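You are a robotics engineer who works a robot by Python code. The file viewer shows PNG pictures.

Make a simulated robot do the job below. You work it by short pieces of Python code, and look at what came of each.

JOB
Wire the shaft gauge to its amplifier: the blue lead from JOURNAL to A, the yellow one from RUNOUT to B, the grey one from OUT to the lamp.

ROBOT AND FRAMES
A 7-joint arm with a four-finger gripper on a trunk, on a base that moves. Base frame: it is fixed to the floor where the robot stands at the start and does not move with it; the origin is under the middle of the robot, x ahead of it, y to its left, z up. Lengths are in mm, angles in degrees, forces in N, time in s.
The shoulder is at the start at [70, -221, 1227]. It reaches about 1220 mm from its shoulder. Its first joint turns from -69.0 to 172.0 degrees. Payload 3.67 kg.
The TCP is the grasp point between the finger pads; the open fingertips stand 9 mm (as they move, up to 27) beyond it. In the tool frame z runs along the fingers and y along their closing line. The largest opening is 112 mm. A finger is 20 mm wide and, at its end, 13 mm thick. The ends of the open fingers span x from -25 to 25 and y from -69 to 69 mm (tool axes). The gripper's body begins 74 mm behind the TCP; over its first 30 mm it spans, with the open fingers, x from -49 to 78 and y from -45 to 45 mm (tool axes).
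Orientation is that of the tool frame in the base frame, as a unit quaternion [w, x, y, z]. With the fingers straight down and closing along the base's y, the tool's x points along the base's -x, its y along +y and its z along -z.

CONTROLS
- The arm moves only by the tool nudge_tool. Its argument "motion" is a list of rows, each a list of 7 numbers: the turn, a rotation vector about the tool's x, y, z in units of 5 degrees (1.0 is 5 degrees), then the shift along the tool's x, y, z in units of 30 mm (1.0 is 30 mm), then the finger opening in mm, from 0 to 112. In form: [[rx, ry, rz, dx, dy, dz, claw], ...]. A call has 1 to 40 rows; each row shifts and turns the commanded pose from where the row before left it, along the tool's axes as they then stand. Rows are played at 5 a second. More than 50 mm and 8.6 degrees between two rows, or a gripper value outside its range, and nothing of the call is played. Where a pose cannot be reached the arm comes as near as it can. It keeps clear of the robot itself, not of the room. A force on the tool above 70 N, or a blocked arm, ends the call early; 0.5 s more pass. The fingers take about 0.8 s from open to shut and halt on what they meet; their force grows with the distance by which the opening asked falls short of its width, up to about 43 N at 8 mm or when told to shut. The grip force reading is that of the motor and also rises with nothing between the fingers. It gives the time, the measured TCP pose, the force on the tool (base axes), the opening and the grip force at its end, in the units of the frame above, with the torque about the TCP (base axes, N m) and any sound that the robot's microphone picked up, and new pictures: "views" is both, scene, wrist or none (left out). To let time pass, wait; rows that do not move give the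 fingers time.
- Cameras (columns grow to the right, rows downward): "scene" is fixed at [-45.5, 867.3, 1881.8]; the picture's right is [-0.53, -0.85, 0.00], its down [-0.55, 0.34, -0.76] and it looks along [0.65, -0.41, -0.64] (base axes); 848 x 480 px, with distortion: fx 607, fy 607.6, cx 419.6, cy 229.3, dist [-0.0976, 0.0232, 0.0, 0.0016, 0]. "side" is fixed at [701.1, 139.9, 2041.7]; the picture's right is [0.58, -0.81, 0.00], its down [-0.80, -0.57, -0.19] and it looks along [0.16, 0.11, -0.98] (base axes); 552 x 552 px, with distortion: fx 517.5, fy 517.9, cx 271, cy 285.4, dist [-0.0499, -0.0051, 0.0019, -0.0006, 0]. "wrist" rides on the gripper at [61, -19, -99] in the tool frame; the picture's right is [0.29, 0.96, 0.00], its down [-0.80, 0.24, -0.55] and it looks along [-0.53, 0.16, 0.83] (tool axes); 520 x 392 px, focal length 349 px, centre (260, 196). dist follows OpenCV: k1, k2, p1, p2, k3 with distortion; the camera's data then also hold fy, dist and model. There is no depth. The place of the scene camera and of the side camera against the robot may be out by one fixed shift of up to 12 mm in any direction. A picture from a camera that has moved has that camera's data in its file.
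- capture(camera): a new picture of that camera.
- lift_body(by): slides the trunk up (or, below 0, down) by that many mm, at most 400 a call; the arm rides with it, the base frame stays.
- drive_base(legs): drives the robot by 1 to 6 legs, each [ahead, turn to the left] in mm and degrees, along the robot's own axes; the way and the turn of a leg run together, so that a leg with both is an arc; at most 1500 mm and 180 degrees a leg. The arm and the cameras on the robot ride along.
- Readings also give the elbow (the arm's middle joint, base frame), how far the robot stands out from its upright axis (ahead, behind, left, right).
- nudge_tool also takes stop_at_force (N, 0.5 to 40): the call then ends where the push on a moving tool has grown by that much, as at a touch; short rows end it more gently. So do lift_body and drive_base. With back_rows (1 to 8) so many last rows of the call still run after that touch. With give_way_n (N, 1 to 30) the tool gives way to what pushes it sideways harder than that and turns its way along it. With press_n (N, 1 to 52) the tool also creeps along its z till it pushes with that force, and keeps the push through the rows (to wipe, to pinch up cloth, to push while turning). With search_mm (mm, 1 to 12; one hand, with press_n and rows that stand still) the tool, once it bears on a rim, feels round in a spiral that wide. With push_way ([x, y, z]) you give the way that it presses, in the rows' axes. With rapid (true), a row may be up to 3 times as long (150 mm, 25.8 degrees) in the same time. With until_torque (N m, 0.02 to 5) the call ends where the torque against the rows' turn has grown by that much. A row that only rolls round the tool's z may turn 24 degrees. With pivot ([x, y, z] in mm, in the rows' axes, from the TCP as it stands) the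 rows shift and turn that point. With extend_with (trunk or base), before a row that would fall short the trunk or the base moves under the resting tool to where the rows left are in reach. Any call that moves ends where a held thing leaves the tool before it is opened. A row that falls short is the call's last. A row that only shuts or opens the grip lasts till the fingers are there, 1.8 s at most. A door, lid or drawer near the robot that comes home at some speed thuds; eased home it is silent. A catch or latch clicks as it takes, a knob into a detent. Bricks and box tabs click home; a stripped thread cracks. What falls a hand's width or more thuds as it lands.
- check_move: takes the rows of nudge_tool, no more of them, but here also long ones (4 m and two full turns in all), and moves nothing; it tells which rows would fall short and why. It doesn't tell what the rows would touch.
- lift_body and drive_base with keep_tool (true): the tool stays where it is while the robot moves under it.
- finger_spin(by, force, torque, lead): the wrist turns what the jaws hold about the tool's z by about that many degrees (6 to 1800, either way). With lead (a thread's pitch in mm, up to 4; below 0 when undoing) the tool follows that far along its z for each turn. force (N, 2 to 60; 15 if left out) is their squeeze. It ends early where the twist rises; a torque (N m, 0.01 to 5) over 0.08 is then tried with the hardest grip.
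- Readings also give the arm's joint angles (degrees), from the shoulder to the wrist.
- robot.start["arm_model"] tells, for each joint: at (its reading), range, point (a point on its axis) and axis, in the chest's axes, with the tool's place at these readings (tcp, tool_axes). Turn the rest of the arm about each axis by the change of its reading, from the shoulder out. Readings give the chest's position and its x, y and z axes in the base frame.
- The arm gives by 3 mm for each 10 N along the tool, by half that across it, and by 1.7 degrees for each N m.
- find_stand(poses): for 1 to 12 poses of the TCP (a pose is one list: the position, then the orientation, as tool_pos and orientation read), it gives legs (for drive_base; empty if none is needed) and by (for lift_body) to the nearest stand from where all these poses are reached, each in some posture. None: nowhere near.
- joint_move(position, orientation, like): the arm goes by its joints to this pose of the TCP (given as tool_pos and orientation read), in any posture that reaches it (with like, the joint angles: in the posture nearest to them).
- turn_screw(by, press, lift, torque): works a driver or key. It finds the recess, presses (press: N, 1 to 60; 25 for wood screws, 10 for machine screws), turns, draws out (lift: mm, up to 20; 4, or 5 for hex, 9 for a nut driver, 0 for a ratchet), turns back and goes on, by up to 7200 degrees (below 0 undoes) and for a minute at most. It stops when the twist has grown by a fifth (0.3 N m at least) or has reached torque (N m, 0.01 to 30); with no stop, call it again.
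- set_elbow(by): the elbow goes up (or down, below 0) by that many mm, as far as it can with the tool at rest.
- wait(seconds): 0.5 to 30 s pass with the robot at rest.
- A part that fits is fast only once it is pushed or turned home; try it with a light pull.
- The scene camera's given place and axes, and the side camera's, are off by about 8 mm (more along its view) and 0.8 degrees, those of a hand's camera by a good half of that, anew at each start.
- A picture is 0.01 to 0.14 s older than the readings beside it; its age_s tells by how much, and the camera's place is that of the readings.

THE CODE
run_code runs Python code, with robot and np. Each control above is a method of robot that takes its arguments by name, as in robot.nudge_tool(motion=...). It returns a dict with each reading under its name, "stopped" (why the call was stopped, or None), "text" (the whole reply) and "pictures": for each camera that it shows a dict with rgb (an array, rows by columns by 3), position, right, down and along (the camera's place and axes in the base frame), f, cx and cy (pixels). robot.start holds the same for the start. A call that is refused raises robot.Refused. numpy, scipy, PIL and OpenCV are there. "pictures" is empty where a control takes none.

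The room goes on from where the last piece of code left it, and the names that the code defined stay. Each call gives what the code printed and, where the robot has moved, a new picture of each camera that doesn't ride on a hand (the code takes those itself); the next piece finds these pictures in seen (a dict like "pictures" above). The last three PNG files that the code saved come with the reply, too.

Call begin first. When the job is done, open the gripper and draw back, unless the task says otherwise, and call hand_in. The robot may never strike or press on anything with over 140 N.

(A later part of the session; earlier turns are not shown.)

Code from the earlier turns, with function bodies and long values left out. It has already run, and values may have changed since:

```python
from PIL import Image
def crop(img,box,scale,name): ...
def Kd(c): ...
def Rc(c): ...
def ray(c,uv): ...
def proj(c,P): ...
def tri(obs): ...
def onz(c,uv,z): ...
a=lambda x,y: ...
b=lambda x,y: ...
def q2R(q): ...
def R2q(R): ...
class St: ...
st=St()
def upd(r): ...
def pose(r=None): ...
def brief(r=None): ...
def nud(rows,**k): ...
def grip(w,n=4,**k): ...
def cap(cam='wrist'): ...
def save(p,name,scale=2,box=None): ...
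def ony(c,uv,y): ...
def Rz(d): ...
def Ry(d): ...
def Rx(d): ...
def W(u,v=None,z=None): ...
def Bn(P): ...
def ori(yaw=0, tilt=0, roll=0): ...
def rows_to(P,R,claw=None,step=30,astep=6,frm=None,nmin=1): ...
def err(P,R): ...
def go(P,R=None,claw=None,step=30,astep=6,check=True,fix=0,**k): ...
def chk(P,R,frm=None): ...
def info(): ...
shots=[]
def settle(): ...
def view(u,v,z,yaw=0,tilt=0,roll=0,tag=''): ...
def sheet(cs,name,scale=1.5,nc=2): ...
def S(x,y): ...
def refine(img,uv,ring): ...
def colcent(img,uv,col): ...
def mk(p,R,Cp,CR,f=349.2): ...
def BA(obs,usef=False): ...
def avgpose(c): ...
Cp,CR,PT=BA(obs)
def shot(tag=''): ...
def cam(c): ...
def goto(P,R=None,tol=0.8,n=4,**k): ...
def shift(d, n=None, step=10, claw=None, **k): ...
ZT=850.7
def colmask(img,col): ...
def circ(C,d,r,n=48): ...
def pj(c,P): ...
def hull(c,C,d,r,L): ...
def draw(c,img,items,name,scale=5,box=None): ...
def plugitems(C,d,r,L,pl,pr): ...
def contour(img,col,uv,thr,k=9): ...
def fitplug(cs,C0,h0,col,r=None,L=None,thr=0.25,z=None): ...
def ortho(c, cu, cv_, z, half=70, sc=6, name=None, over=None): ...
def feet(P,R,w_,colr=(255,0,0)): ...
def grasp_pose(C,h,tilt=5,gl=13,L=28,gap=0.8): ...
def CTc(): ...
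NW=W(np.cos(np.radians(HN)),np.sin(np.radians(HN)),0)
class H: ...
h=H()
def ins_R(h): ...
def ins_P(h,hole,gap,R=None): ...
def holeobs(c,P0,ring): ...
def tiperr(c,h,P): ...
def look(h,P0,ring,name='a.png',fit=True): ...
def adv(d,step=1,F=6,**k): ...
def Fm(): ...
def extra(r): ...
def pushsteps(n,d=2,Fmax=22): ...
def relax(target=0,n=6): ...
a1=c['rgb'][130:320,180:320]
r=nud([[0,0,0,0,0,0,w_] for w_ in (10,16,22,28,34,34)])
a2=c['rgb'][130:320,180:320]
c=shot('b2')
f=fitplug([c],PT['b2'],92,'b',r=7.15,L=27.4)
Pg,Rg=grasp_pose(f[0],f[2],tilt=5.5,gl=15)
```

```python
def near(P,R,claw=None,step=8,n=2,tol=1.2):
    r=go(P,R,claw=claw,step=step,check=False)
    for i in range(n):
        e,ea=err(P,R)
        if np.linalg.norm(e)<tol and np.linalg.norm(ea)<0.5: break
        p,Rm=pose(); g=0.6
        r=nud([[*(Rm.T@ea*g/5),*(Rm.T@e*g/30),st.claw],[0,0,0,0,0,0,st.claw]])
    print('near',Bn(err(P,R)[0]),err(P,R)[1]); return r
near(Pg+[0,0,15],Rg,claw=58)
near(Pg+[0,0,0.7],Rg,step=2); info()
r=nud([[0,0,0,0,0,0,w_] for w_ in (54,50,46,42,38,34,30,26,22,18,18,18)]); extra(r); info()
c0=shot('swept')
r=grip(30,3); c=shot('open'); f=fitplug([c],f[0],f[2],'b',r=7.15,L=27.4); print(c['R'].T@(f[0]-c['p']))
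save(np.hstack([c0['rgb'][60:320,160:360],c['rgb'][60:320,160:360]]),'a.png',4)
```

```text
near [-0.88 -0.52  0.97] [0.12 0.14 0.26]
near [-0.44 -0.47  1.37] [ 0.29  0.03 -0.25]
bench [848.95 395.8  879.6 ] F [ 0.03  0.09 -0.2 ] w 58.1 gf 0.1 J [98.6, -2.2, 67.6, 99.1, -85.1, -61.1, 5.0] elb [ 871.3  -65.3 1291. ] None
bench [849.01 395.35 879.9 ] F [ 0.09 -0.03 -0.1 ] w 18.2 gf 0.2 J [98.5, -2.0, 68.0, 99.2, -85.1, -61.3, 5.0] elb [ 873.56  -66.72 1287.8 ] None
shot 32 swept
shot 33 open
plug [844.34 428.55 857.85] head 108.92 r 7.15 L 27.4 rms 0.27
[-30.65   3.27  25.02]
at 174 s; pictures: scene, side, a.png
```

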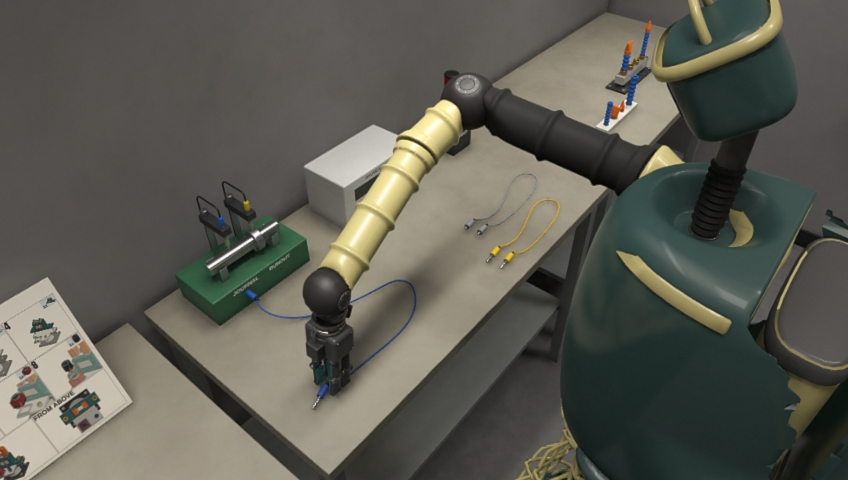

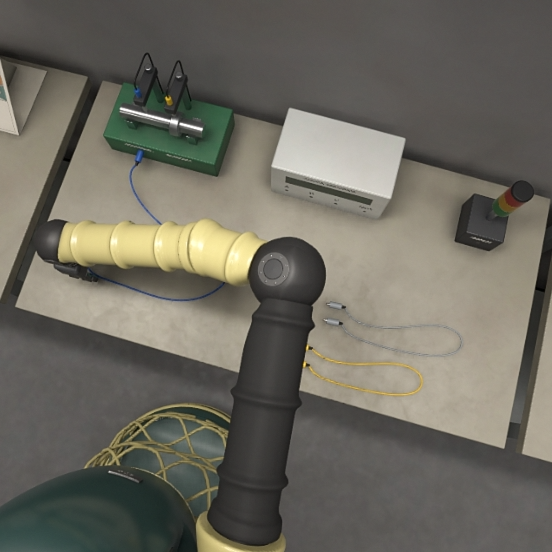

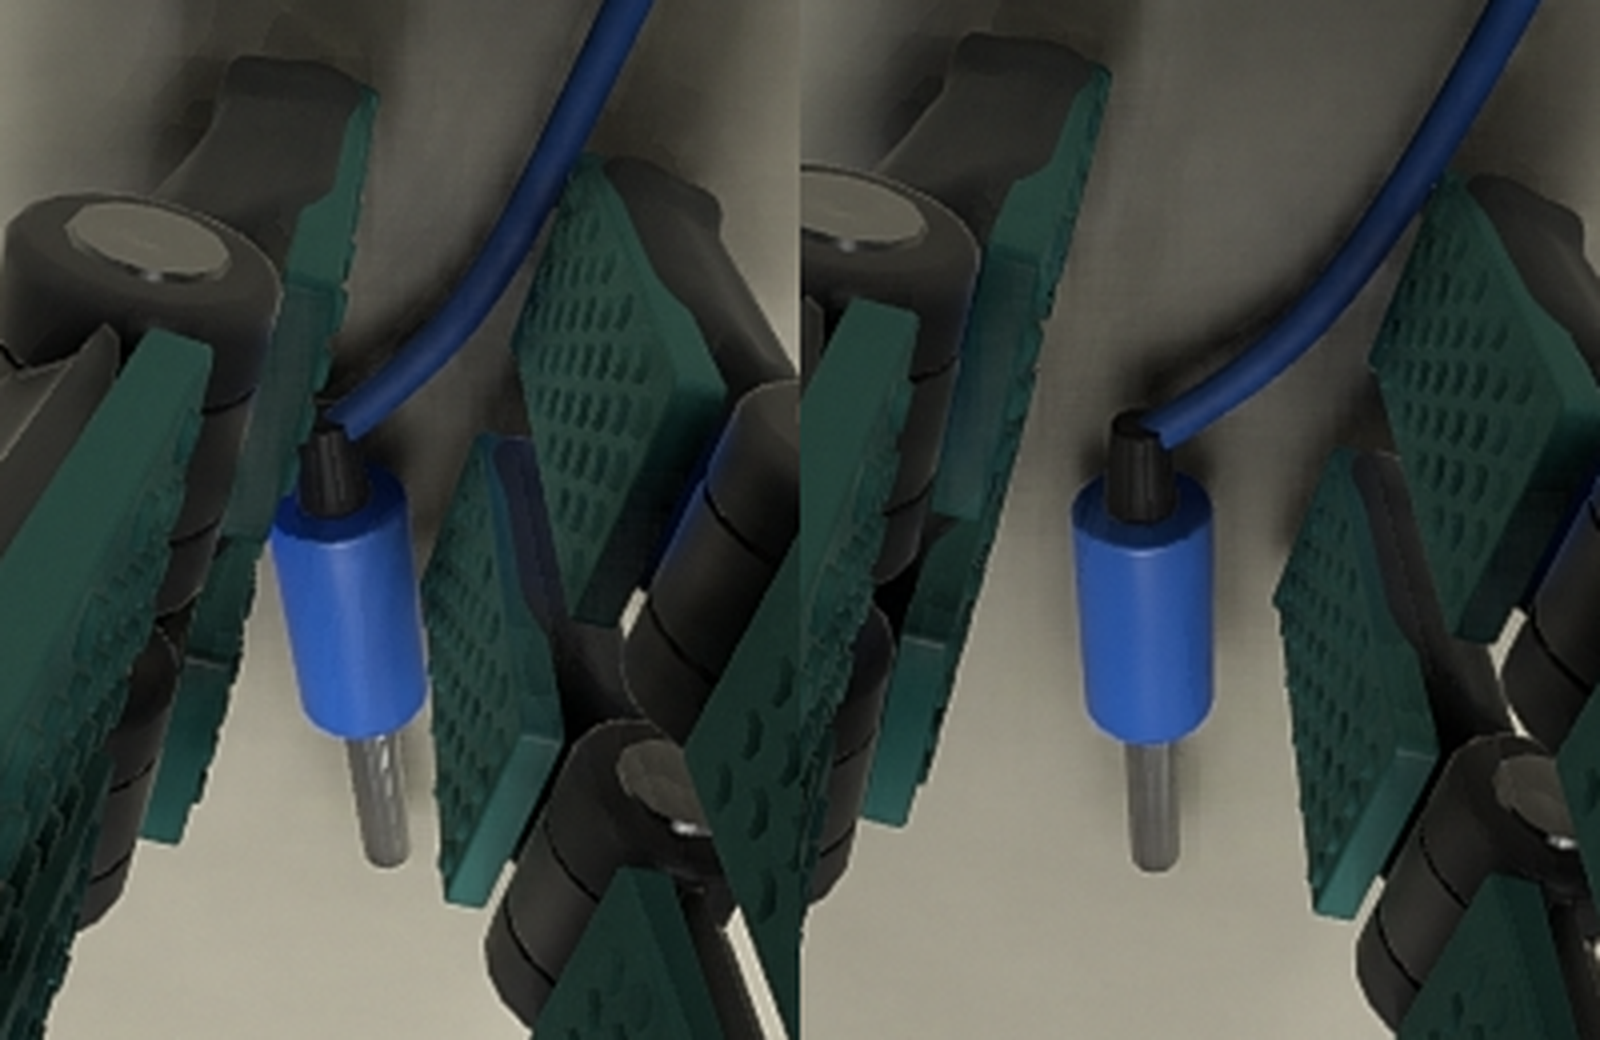

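```python
shift([-1.2,8.3,0],step=2)
r=shift([0,0,-4],step=0.5,stop_at_force=3); info()
c=shot('down'); f=fitplug([c],f[0],f[2],'b',r=7.15,L=27.4); print(c['R'].T@(f[0]-c['p']))
shift([0,0,0.3])
r=nud([[0,0,0,0,0,0,w_] for w_ in (24,18,12,6,0,0,0)]); info()
c0=shot('closed')
save(np.hstack([c['rgb'][60:320,160:360],c0['rgb'][60:320,160:360]]),'a.png',4)
```

```text
bench [848.44 404.12 879.4 ] F [0.32 0.31 0.9 ] w 30.6 gf 0.3 J [98.5, -3.0, 67.9, 98.2, -84.7, -61.2, 5.0] elb [ 869.4   -59.77 1289.9 ] stopped in row 3: the force on the tool changed by as much as was asked; the commanded pose now lies on the row's line, as far along as the tool got
shot 34 down
plug [844.4  428.18 857.85] head 108.89 r 7.15 L 27.4 rms 0.23
[-21.05   2.64  23.19]
bench [848.32 404.38 879.2 ] F [-0.29 -0.22  1.3 ] w 15.3 gf 39.4 J [98.6, -3.0, 67.8, 98.4, -84.7, -61.1, 5.1] elb [ 869.4   -59.77 1289.9 ] None
shot 35 closed
at 179 s; pictures: scene, side, a.png
```

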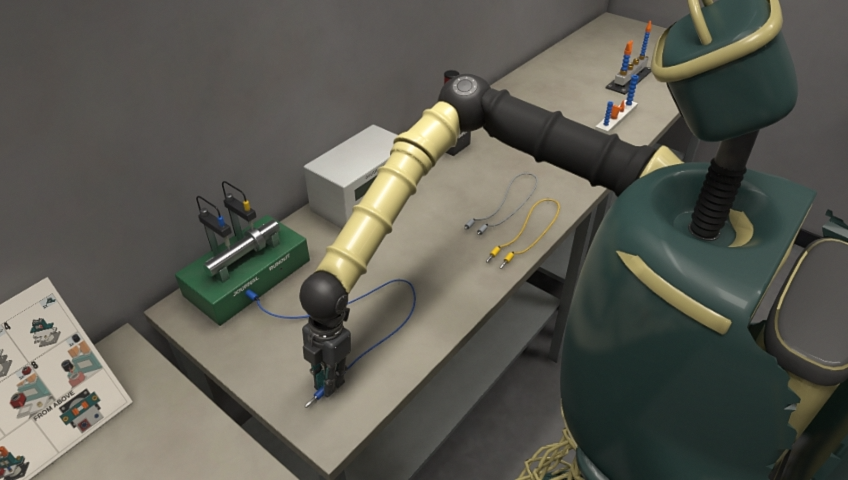

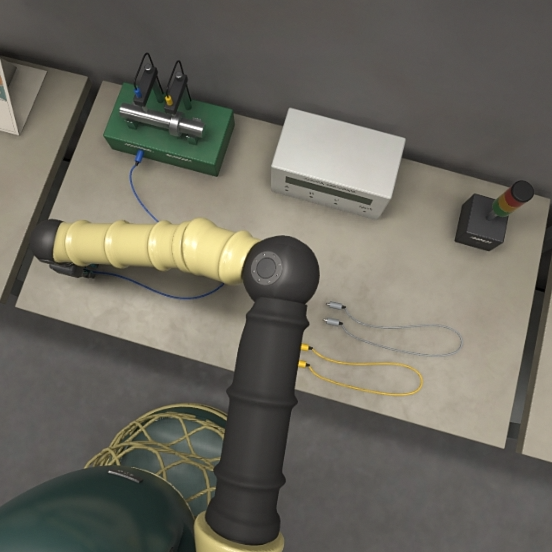

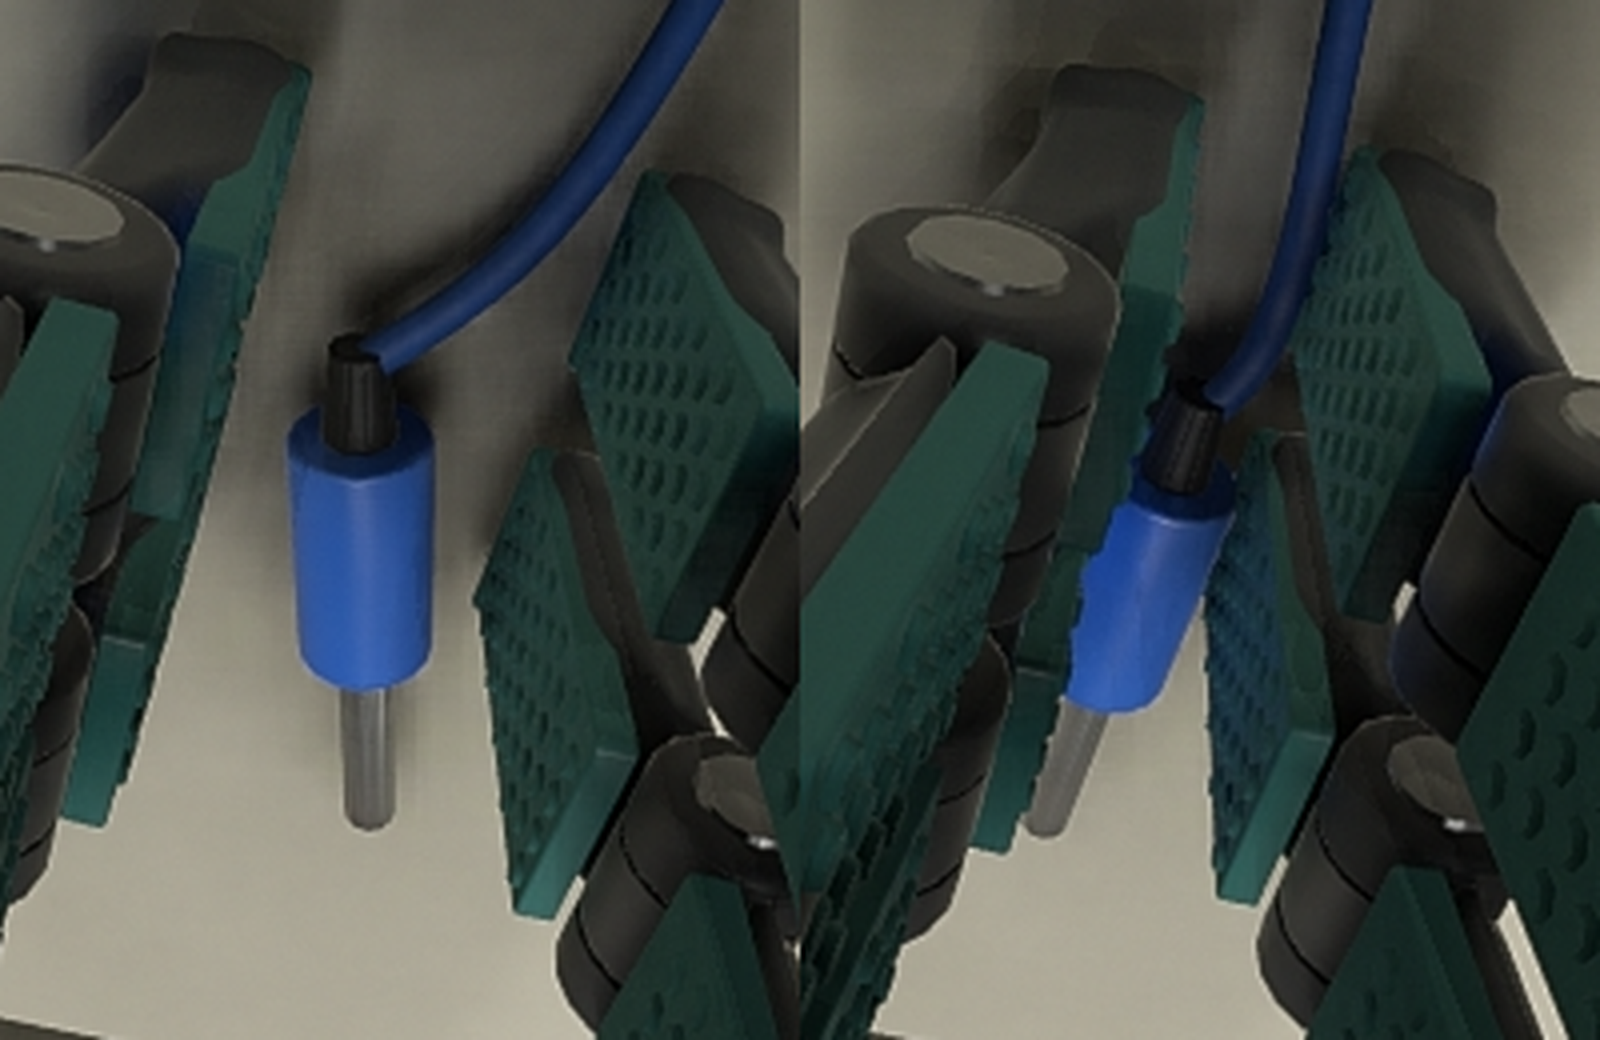

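```python
def held(c0,tip,rear,r=7.3,pr=3.17):
    A_=onz(cam(c0),tip,ZT+r); B_=onz(cam(c0),rear,ZT+r)
    h=H(); h.ball=c0['R'].T@(A_-c0['p']); h.rear=c0['R'].T@(B_-c0['p']); h.d=(h.ball-h.rear)/np.linalg.norm(h.ball-h.rear); h.pr=pr
    print('ball',h.ball,'rear',h.rear,'len',np.linalg.norm(A_-B_).round(2),'d',h.d,'tilt',np.degrees(np.arcsin(h.d[2])).round(2),'yaw',np.degrees(np.arcsin(h.d[1])).round(2)); return h
px4=lambda x,y:((x%800)/4+160-.375,y/4+60-.375)
h=held(c0,px4(1046,817),px4(1180,484))
shift([0,0,40],step=5); info()
c=shot('lifted')
g=lambda im:np.clip(255*(im/255.)**.7,0,255).astype(np.uint8)
i1=draw(CTc(),g(c['rgb']),plugitems(h.rear+h.d*14,h.d,7.2,28,30.3,3.17),None,7,(190,130,310,300))
i2=draw(CTc(),g(shots[22]['rgb']),plugitems(h.rear+h.d*14,h.d,7.2,28,30.3,3.17),None,7,(190,130,310,300))
Image.fromarray(np.hstack([i1,i2])).save('a.png')
```

```text
ball [-67.54   0.09  27.87] rear [-12.52   2.11  22.62] len 55.31 d [-0.99 -0.04  0.09] tilt 5.45 yaw -2.09
bench [848.4  406.15 913.4 ] F [ 0.73  0.59 -0.5 ] w 0.1 gf 35.0 J [100.7, -2.5, 69.5, 99.0, -82.4, -62.5, 4.6] elb [ 866.25  -61.86 1310.2 ] stopped in row 8: the held thing left the tool; the commanded pose is now the measured one
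shot 36 lifted
at 181 s; pictures: scene, side, a.png
```

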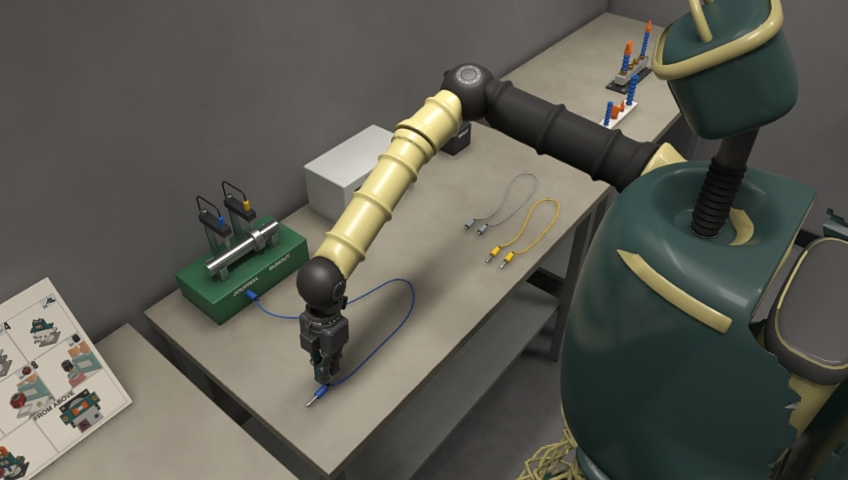

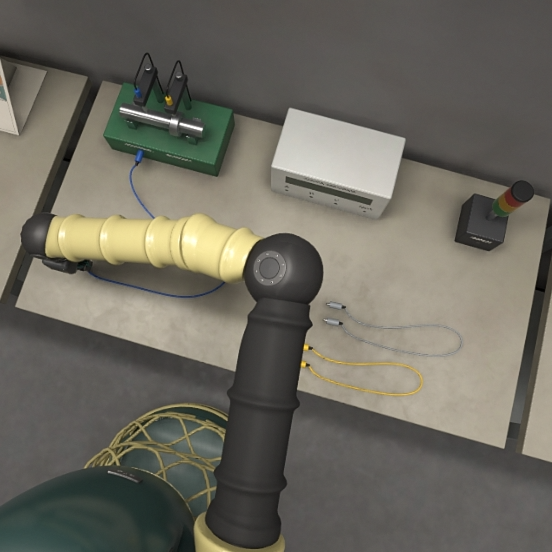

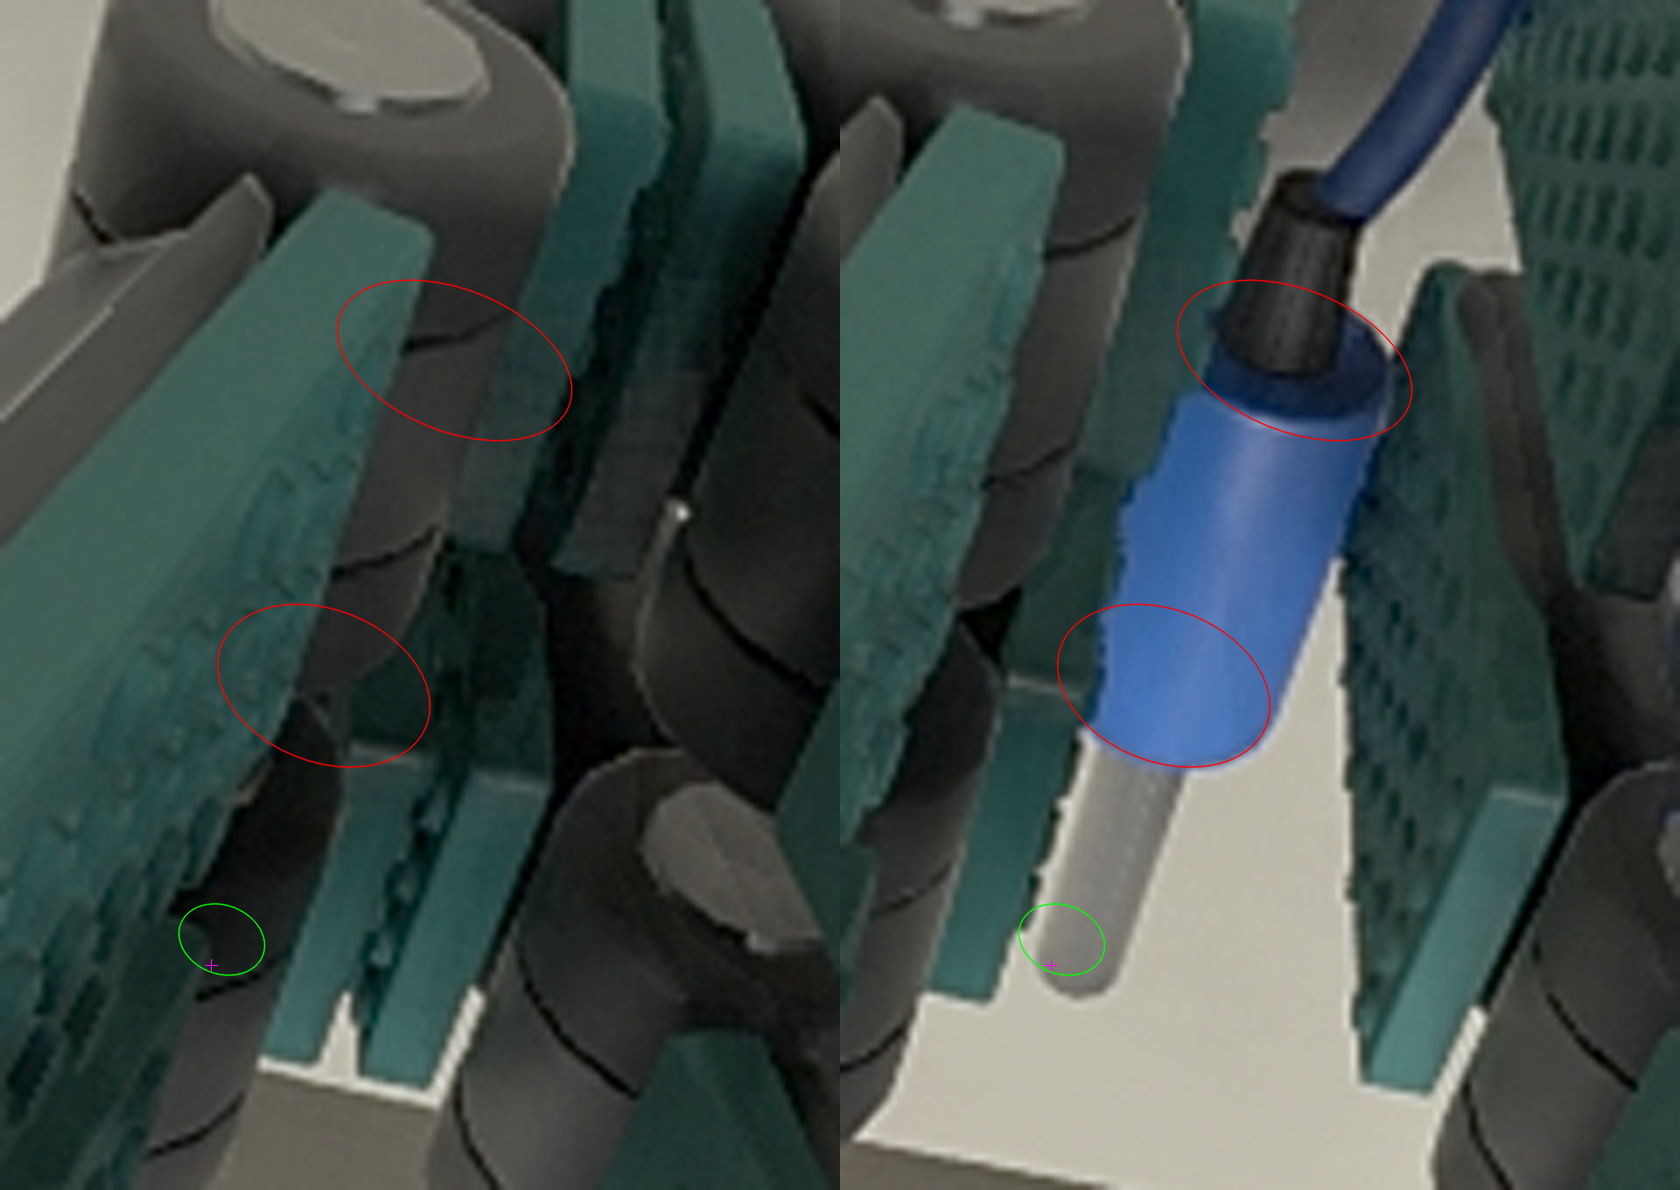

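```python
grip(80,3); settle()
c=shot('b2'); f=fitplug([c],f[0],92,'b',r=7.15,L=27.4)
Pg,Rg=grasp_pose(f[0],f[2],tilt=2,gl=18)
ortho(c,840,410,ZT+2.5,name='a.png',over=feet(Pg,Rg,50));
```

```text
shot 37 b2
plug [847.44 430.86 857.85] head 93.99 r 7.15 L 27.4 rms 0.3
at 184 s; pictures: scene, side, a.png
```

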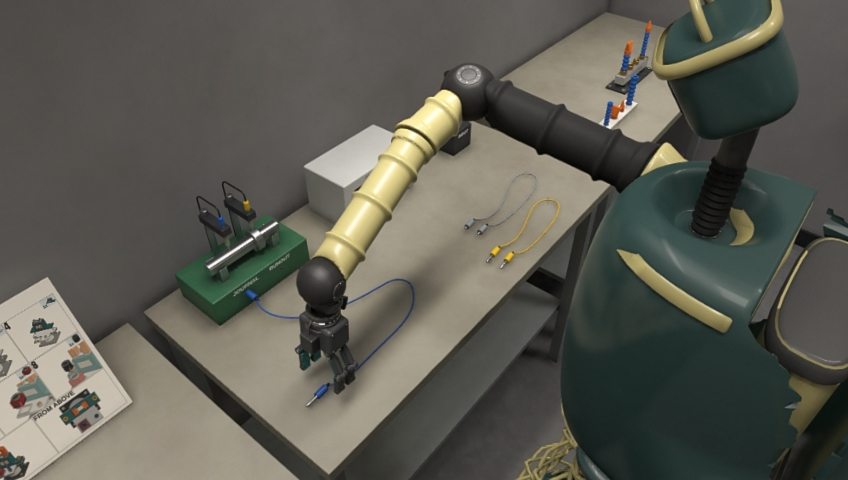

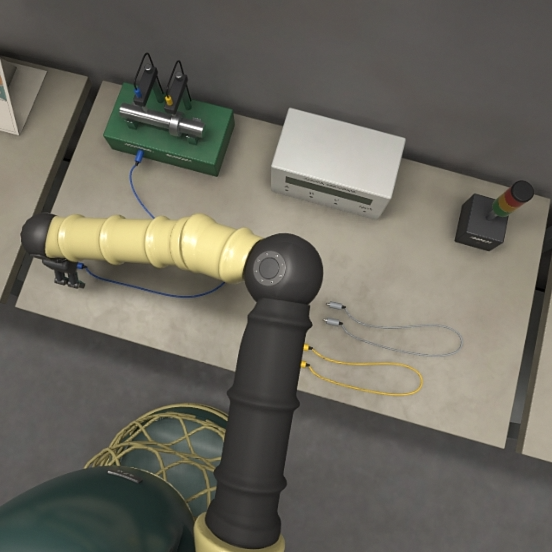

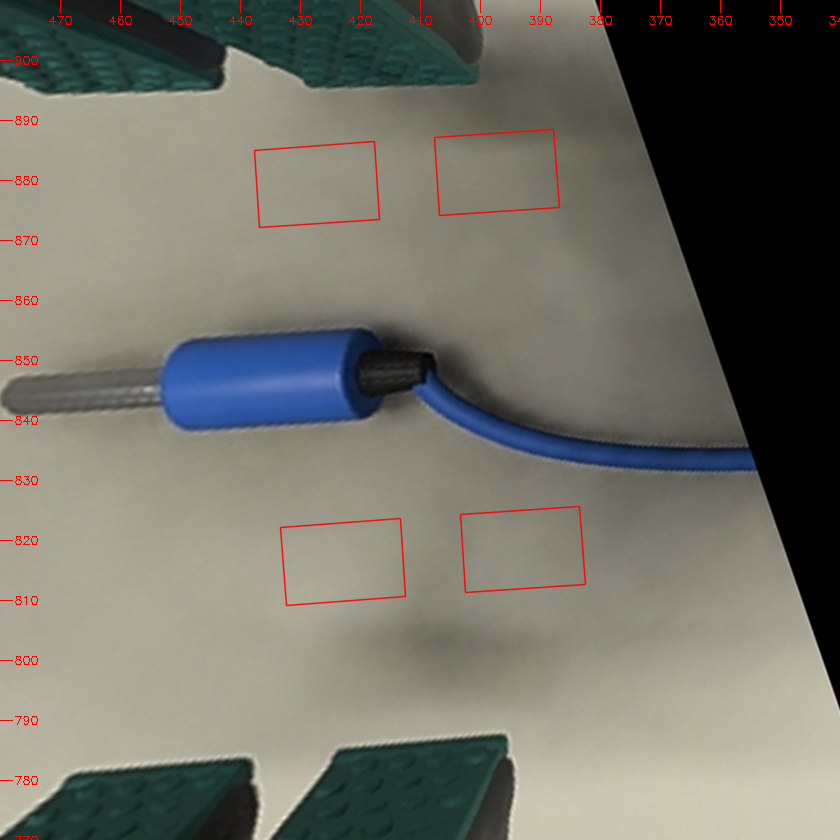

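```python
def pick(f,col,tilt=2.5,gl=16,op=38,dyaw=0,r_=7.15,L_=27.4,fit=None):
    fit=fit or (lambda c,f: fitplug([c],f[0],f[2],col,r=r_,L=L_))
    Pg,Rg=grasp_pose(f[0],f[2]+dyaw,tilt=tilt,gl=gl,L=L_+0.6)
    near(Pg+[0,0,16],Rg,claw=op)
    go(Pg+[0,0,4],Rg,step=3,check=False); settle()
    c=shot('pre'); f=fit(c,f); Pg,Rg2=grasp_pose(f[0],f[2]+dyaw,tilt=tilt,gl=gl,L=L_+0.6)
    e=Bn(Pg-c['p']); print('corr',e); shift([e[0],e[1],0])
    r=shift([0,0,-8],step=0.6,stop_at_force=3); info()
    c=shot('down'); f=fit(c,f); print('centre in tool',c['R'].T@(f[0]-c['p']))
    return c,f
c,f=pick(f,'b',dyaw=-2)
r=nud([[0,0,0,0,0,0,w_] for w_ in (32,26,20,14,8,2,0,0,0)]); info()
c0=shot('closed')
shift([0,0,12],step=2); info(); c1=shot('lift')
save(np.hstack([c0['rgb'][60:320,160:360],c1['rgb'][60:320,160:360]]),'a.png',4)
```

```text
near [ 0.9   0.11 -0.13] [-0.09  0.2   0.06]
shot 38 pre
plug [846.1  430.98 857.85] head 93.97 r 7.15 L 27.4 rms 0.23
corr [-1.47 -0.29 -3.52]
bench [845.78 406.21 877.9 ] F [-0.95 -0.31  0.7 ] w 37.6 gf 0.0 J [99.0, -5.1, 66.7, 96.6, -83.1, -63.1, 5.2] elb [ 867.36  -42.45 1295.5 ] stopped in row 13: the force on the tool changed by as much as was asked; the commanded pose now lies on the row's line, as far along as the tool got
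shot 39 down
plug [845.86 431.19 857.85] head 94.04 r 7.15 L 27.4 rms 0.27
centre in tool [-23.73  -0.64  20.79]
bench [845.21 405.77 877.  ] F [-0.28  0.41  0.1 ] w 15.3 gf 40.0 J [98.9, -4.9, 66.7, 96.7, -83.0, -62.8, 5.1] elb [ 868.63  -42.15 1297.6 ] None
shot 40 closed
bench [845.8  405.67 890.3 ] F [ 0.1   0.28 -0.1 ] w 15.3 gf 40.1 J [99.9, -4.7, 67.2, 97.0, -82.1, -63.2, 4.9] elb [ 866.14  -44.15 1304.7 ] None
shot 41 lift
at 194 s; pictures: scene, side, a.png
```

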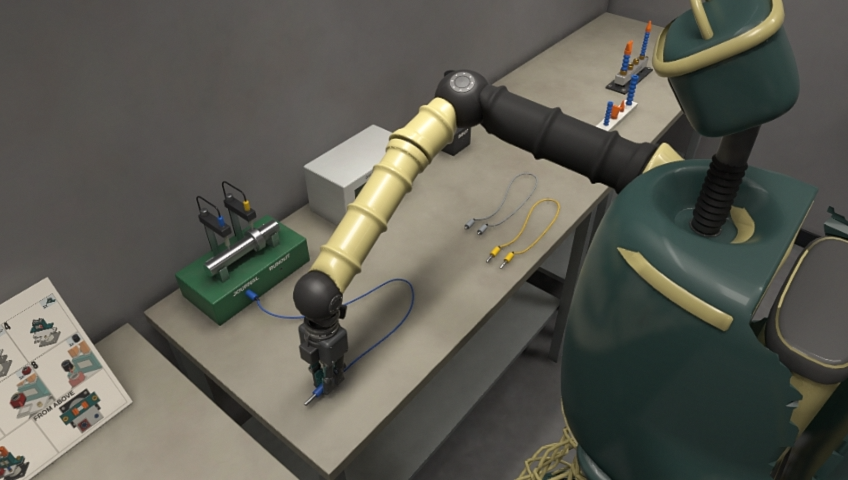

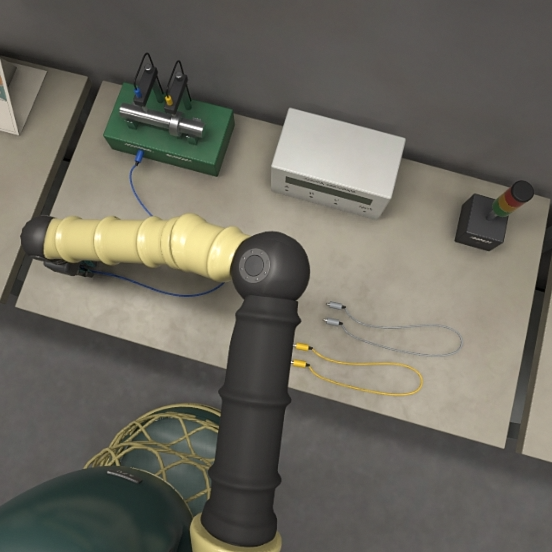

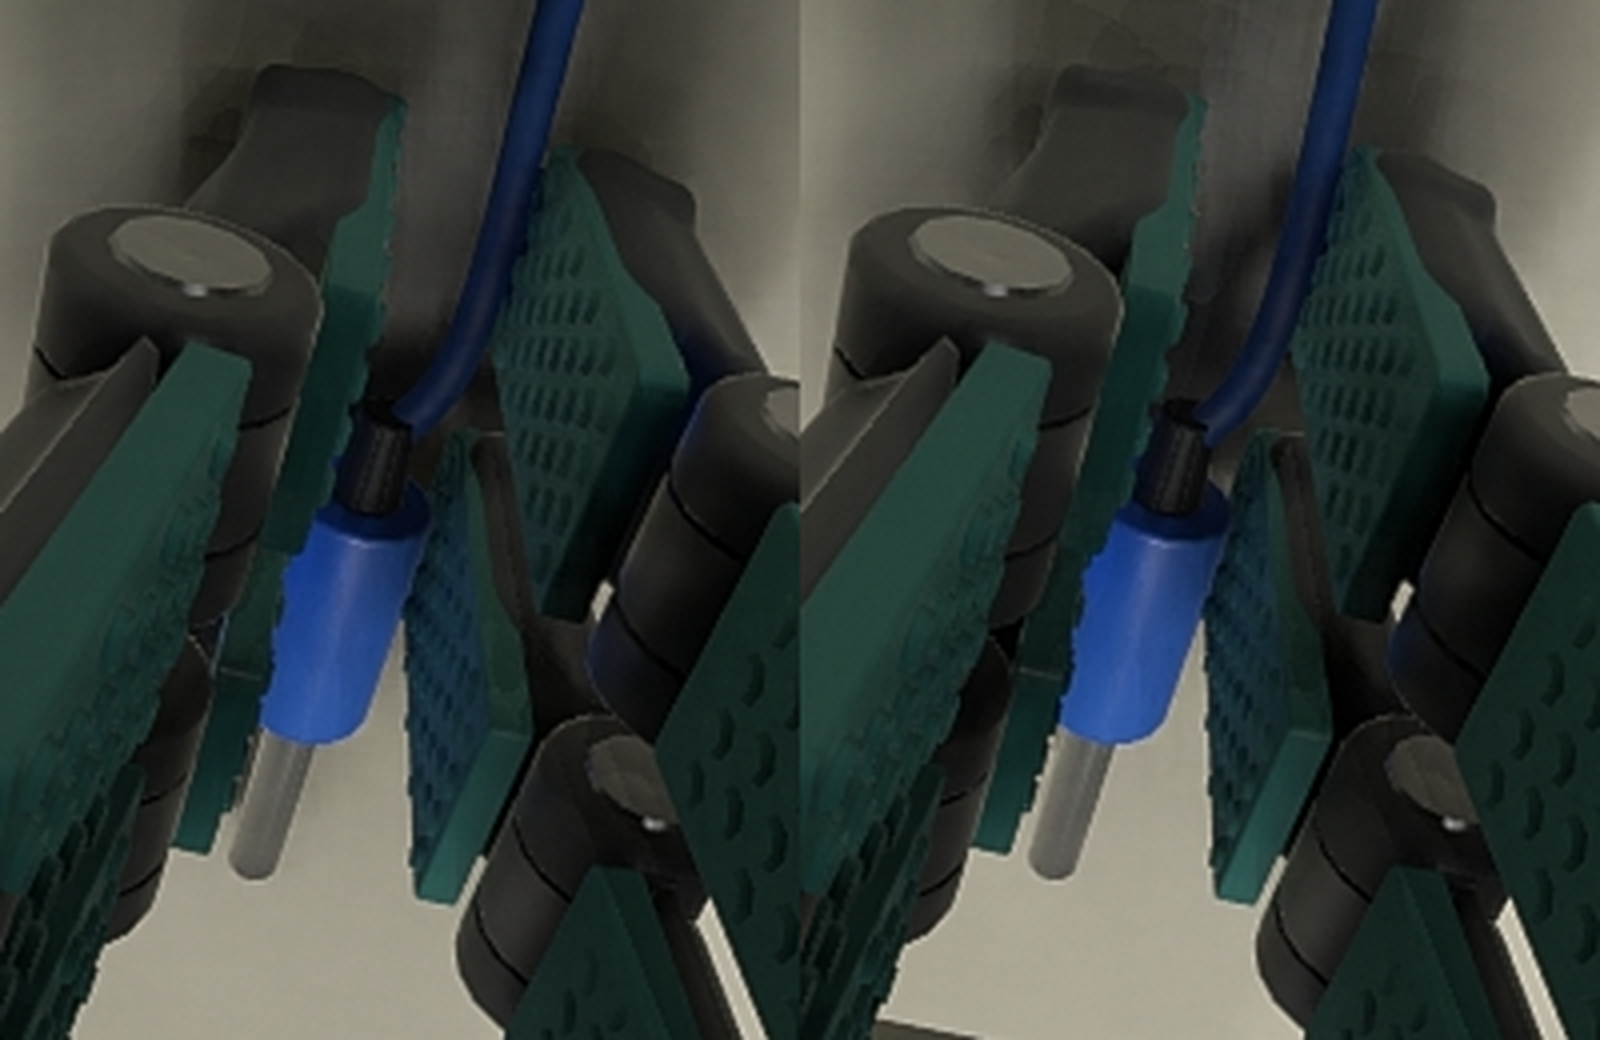

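```python
h=held(c0,px4(254,857),px4(373,506)); Ri=ins_R(h)
def via(P,R,step=12,astep=4):
    r=go(P,R,step=step,astep=astep,check=False); info()
    if r['stopped']: raise Exception('stopped')
via(W(850,390,960),ori(90,2.5))
via(W(900,200,1010),ori(45,2.5))
save(cap('scene'),'b.png',2.5,(150,100,600,430))
via(W(980,10,980),Ri)
via(ins_P(h,PT['A'],40),Ri)
near(ins_P(h,PT['A'],15),Ri); settle()
e=look(h,PT['A'],False)
```

```text
ball [-68.49   1.85  22.39] rear [-13.68   1.75  19.99] len 54.86 d [-1.    0.    0.04] tilt 2.51 yaw 0.11
bench [849.43 391.4  959.1 ] F [ 0.29  0.22 -1.4 ] w 15.3 gf 40.4 J [104.5, -1.8, 70.8, 99.9, -78.4, -66.3, 5.7] elb [ 861.19  -67.3  1346.6 ] None
bench [ 899.89  198.78 1009.8 ] F [ 1.49  0.33 -0.3 ] w 15.3 gf 41.0 J [112.9, 18.2, 65.4, 112.5, -77.0, -64.7, 41.4] elb [ 821.27 -250.42 1409.1 ] None
bench [979.47   9.63 979.5 ] F [-1.11 -0.15 -0.4 ] w 15.3 gf 39.8 J [114.8, 33.3, 55.2, 111.0, -79.2, -63.3, 67.9] elb [ 768.74 -378.27 1399.9 ] None
bench [1041.81   -0.42  913.8 ] F [-0.07 -0.51 -0.7 ] w 15.3 gf 40.0 J [108.4, 30.6, 53.8, 101.0, -80.4, -60.4, 62.4] elb [ 794.19 -357.03 1355.2 ] None
near [-0.2   0.12 -0.08] [ 0.3  0.1 -0.2]
shot 42 
hole [1152.63    1.78  892.8 ] [6.85 5.47] tip->hole [18.26  0.06  0.73]
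at 208 s; pictures: scene, side, b.png, a.png
```

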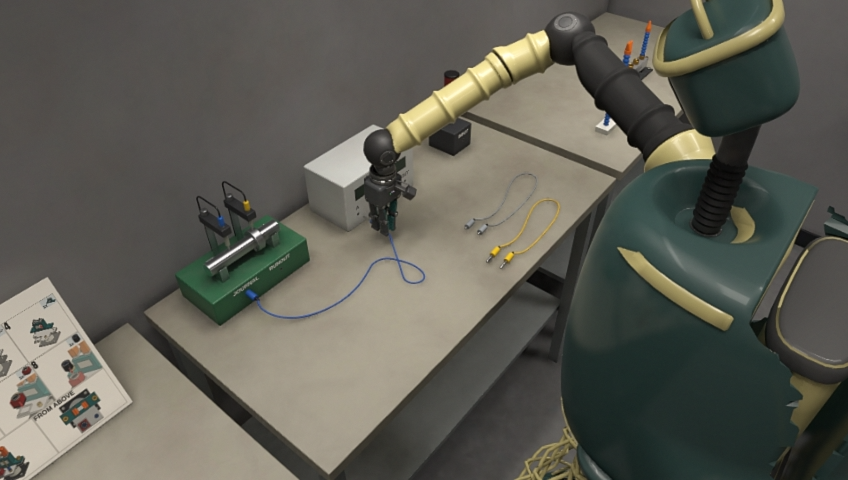

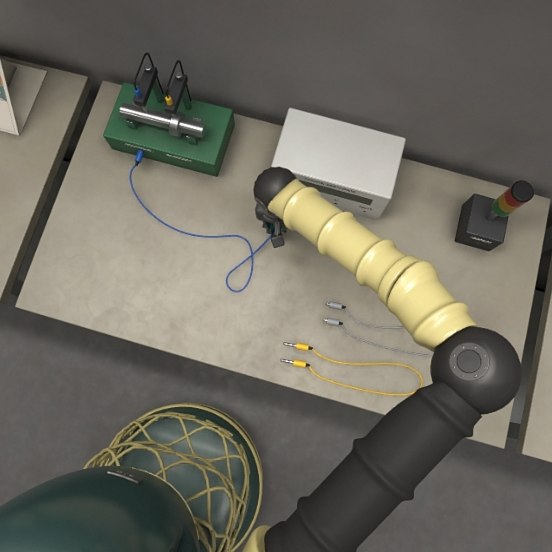

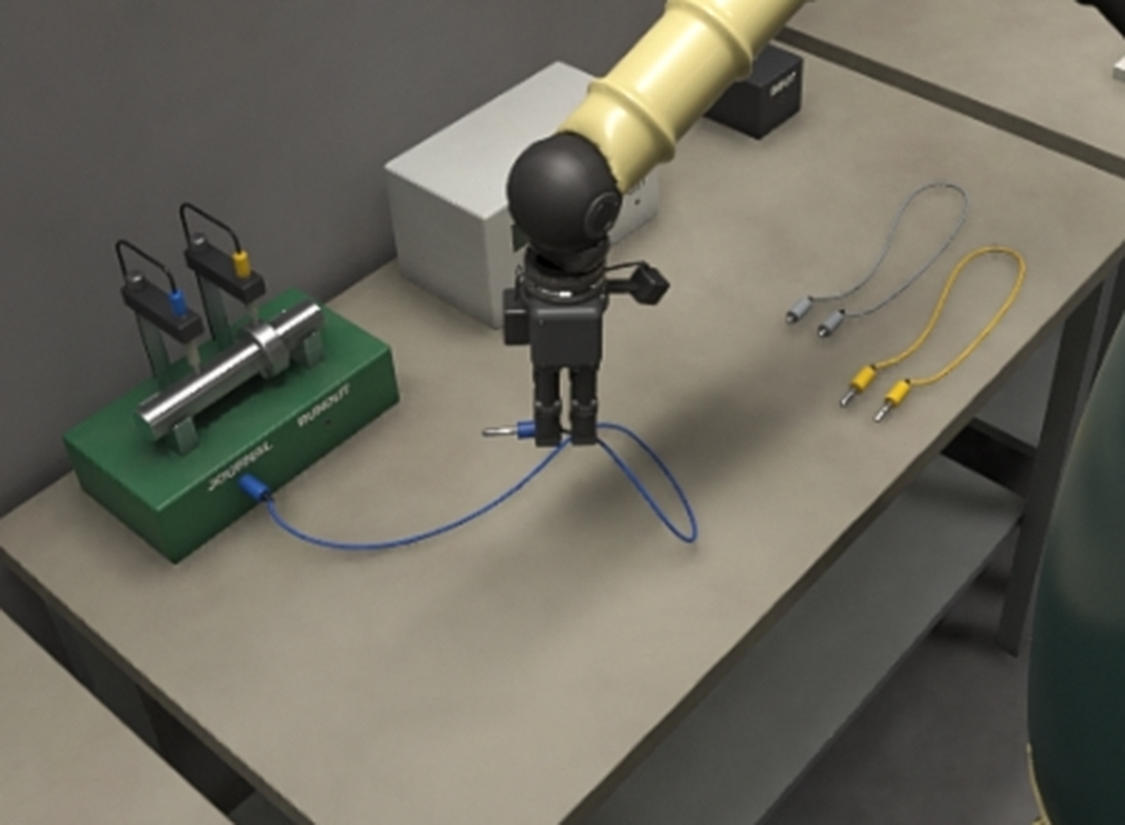

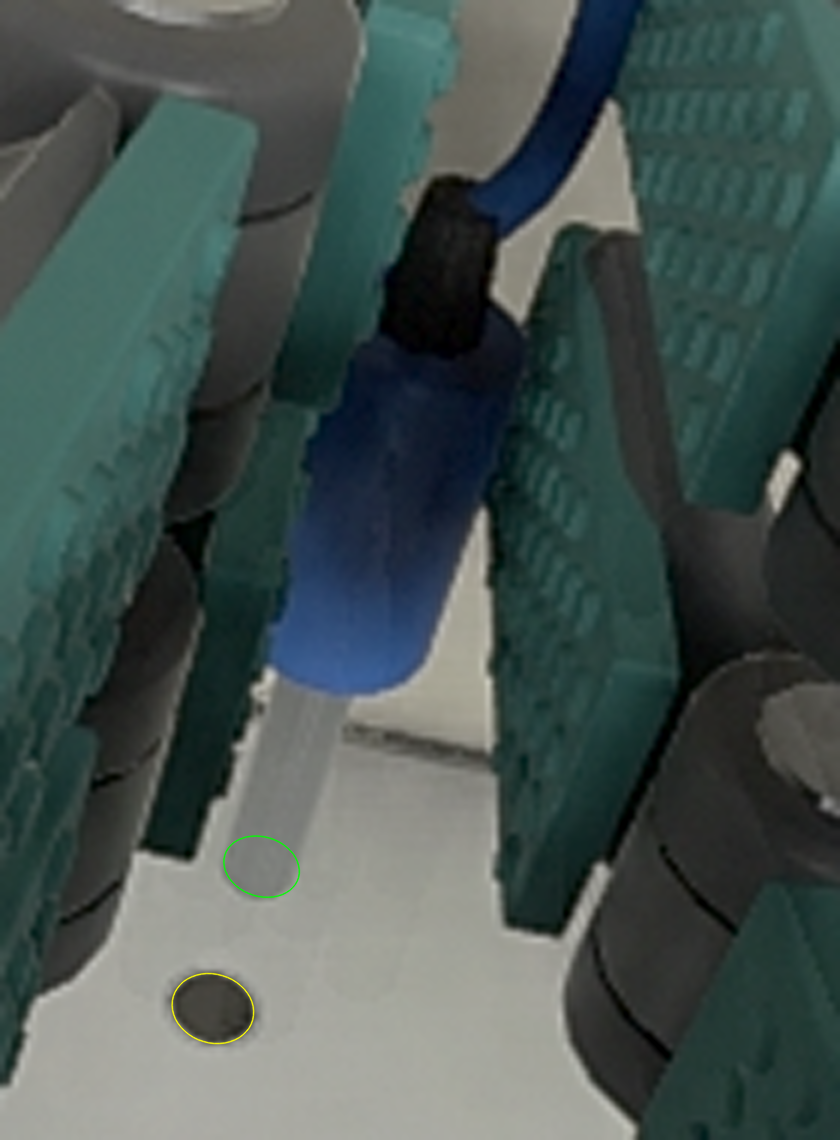

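```python
def aim(h,P0,ring,e,gap=6):
    shift([e[0]-h.pr-gap,e[1],e[2]],step=2); settle(); return look(h,P0,ring)
e=aim(h,PT['A'],False,e,7)
shift([0,e[1],e[2]*0.7])
r=adv(17,step=0.8,F=5); extra(r); Fm()
e=look(h,PT['A'],False,'b.png',fit=False)
```

```text
shot 43 
hole [1152.64    0.8   892.94] [6.86 5.37] tip->hole [10.1   0.07  0.05]
bench [1085.92    1.34  912.1 ] F [-0.42 -0.6  -0.4 ] w 14.9 gf 40.0 J [106.7, 28.1, 54.6, 93.7, -77.6, -61.7, 56.8] elb [ 806.57 -337.5  1343.5 ] stopped in row 18: the force on the tool changed by as much as was asked; the commanded pose now lies on the row's line, as far along as the tool got
  >> ["stopped in row 18: the force on the tool changed by as much as was asked; the commanded pose now lies on the row's line, as far along as the tool got"]
  meanF [-1.04  0.89 -1.55] M [-0.    0.14  0.01] u [1085.82    1.06  912.2 ]
shot 44 
by pose tip->hole [-2.4  -1.66 -0.13]
at 215 s; pictures: scene, side, a.png, b.png
```

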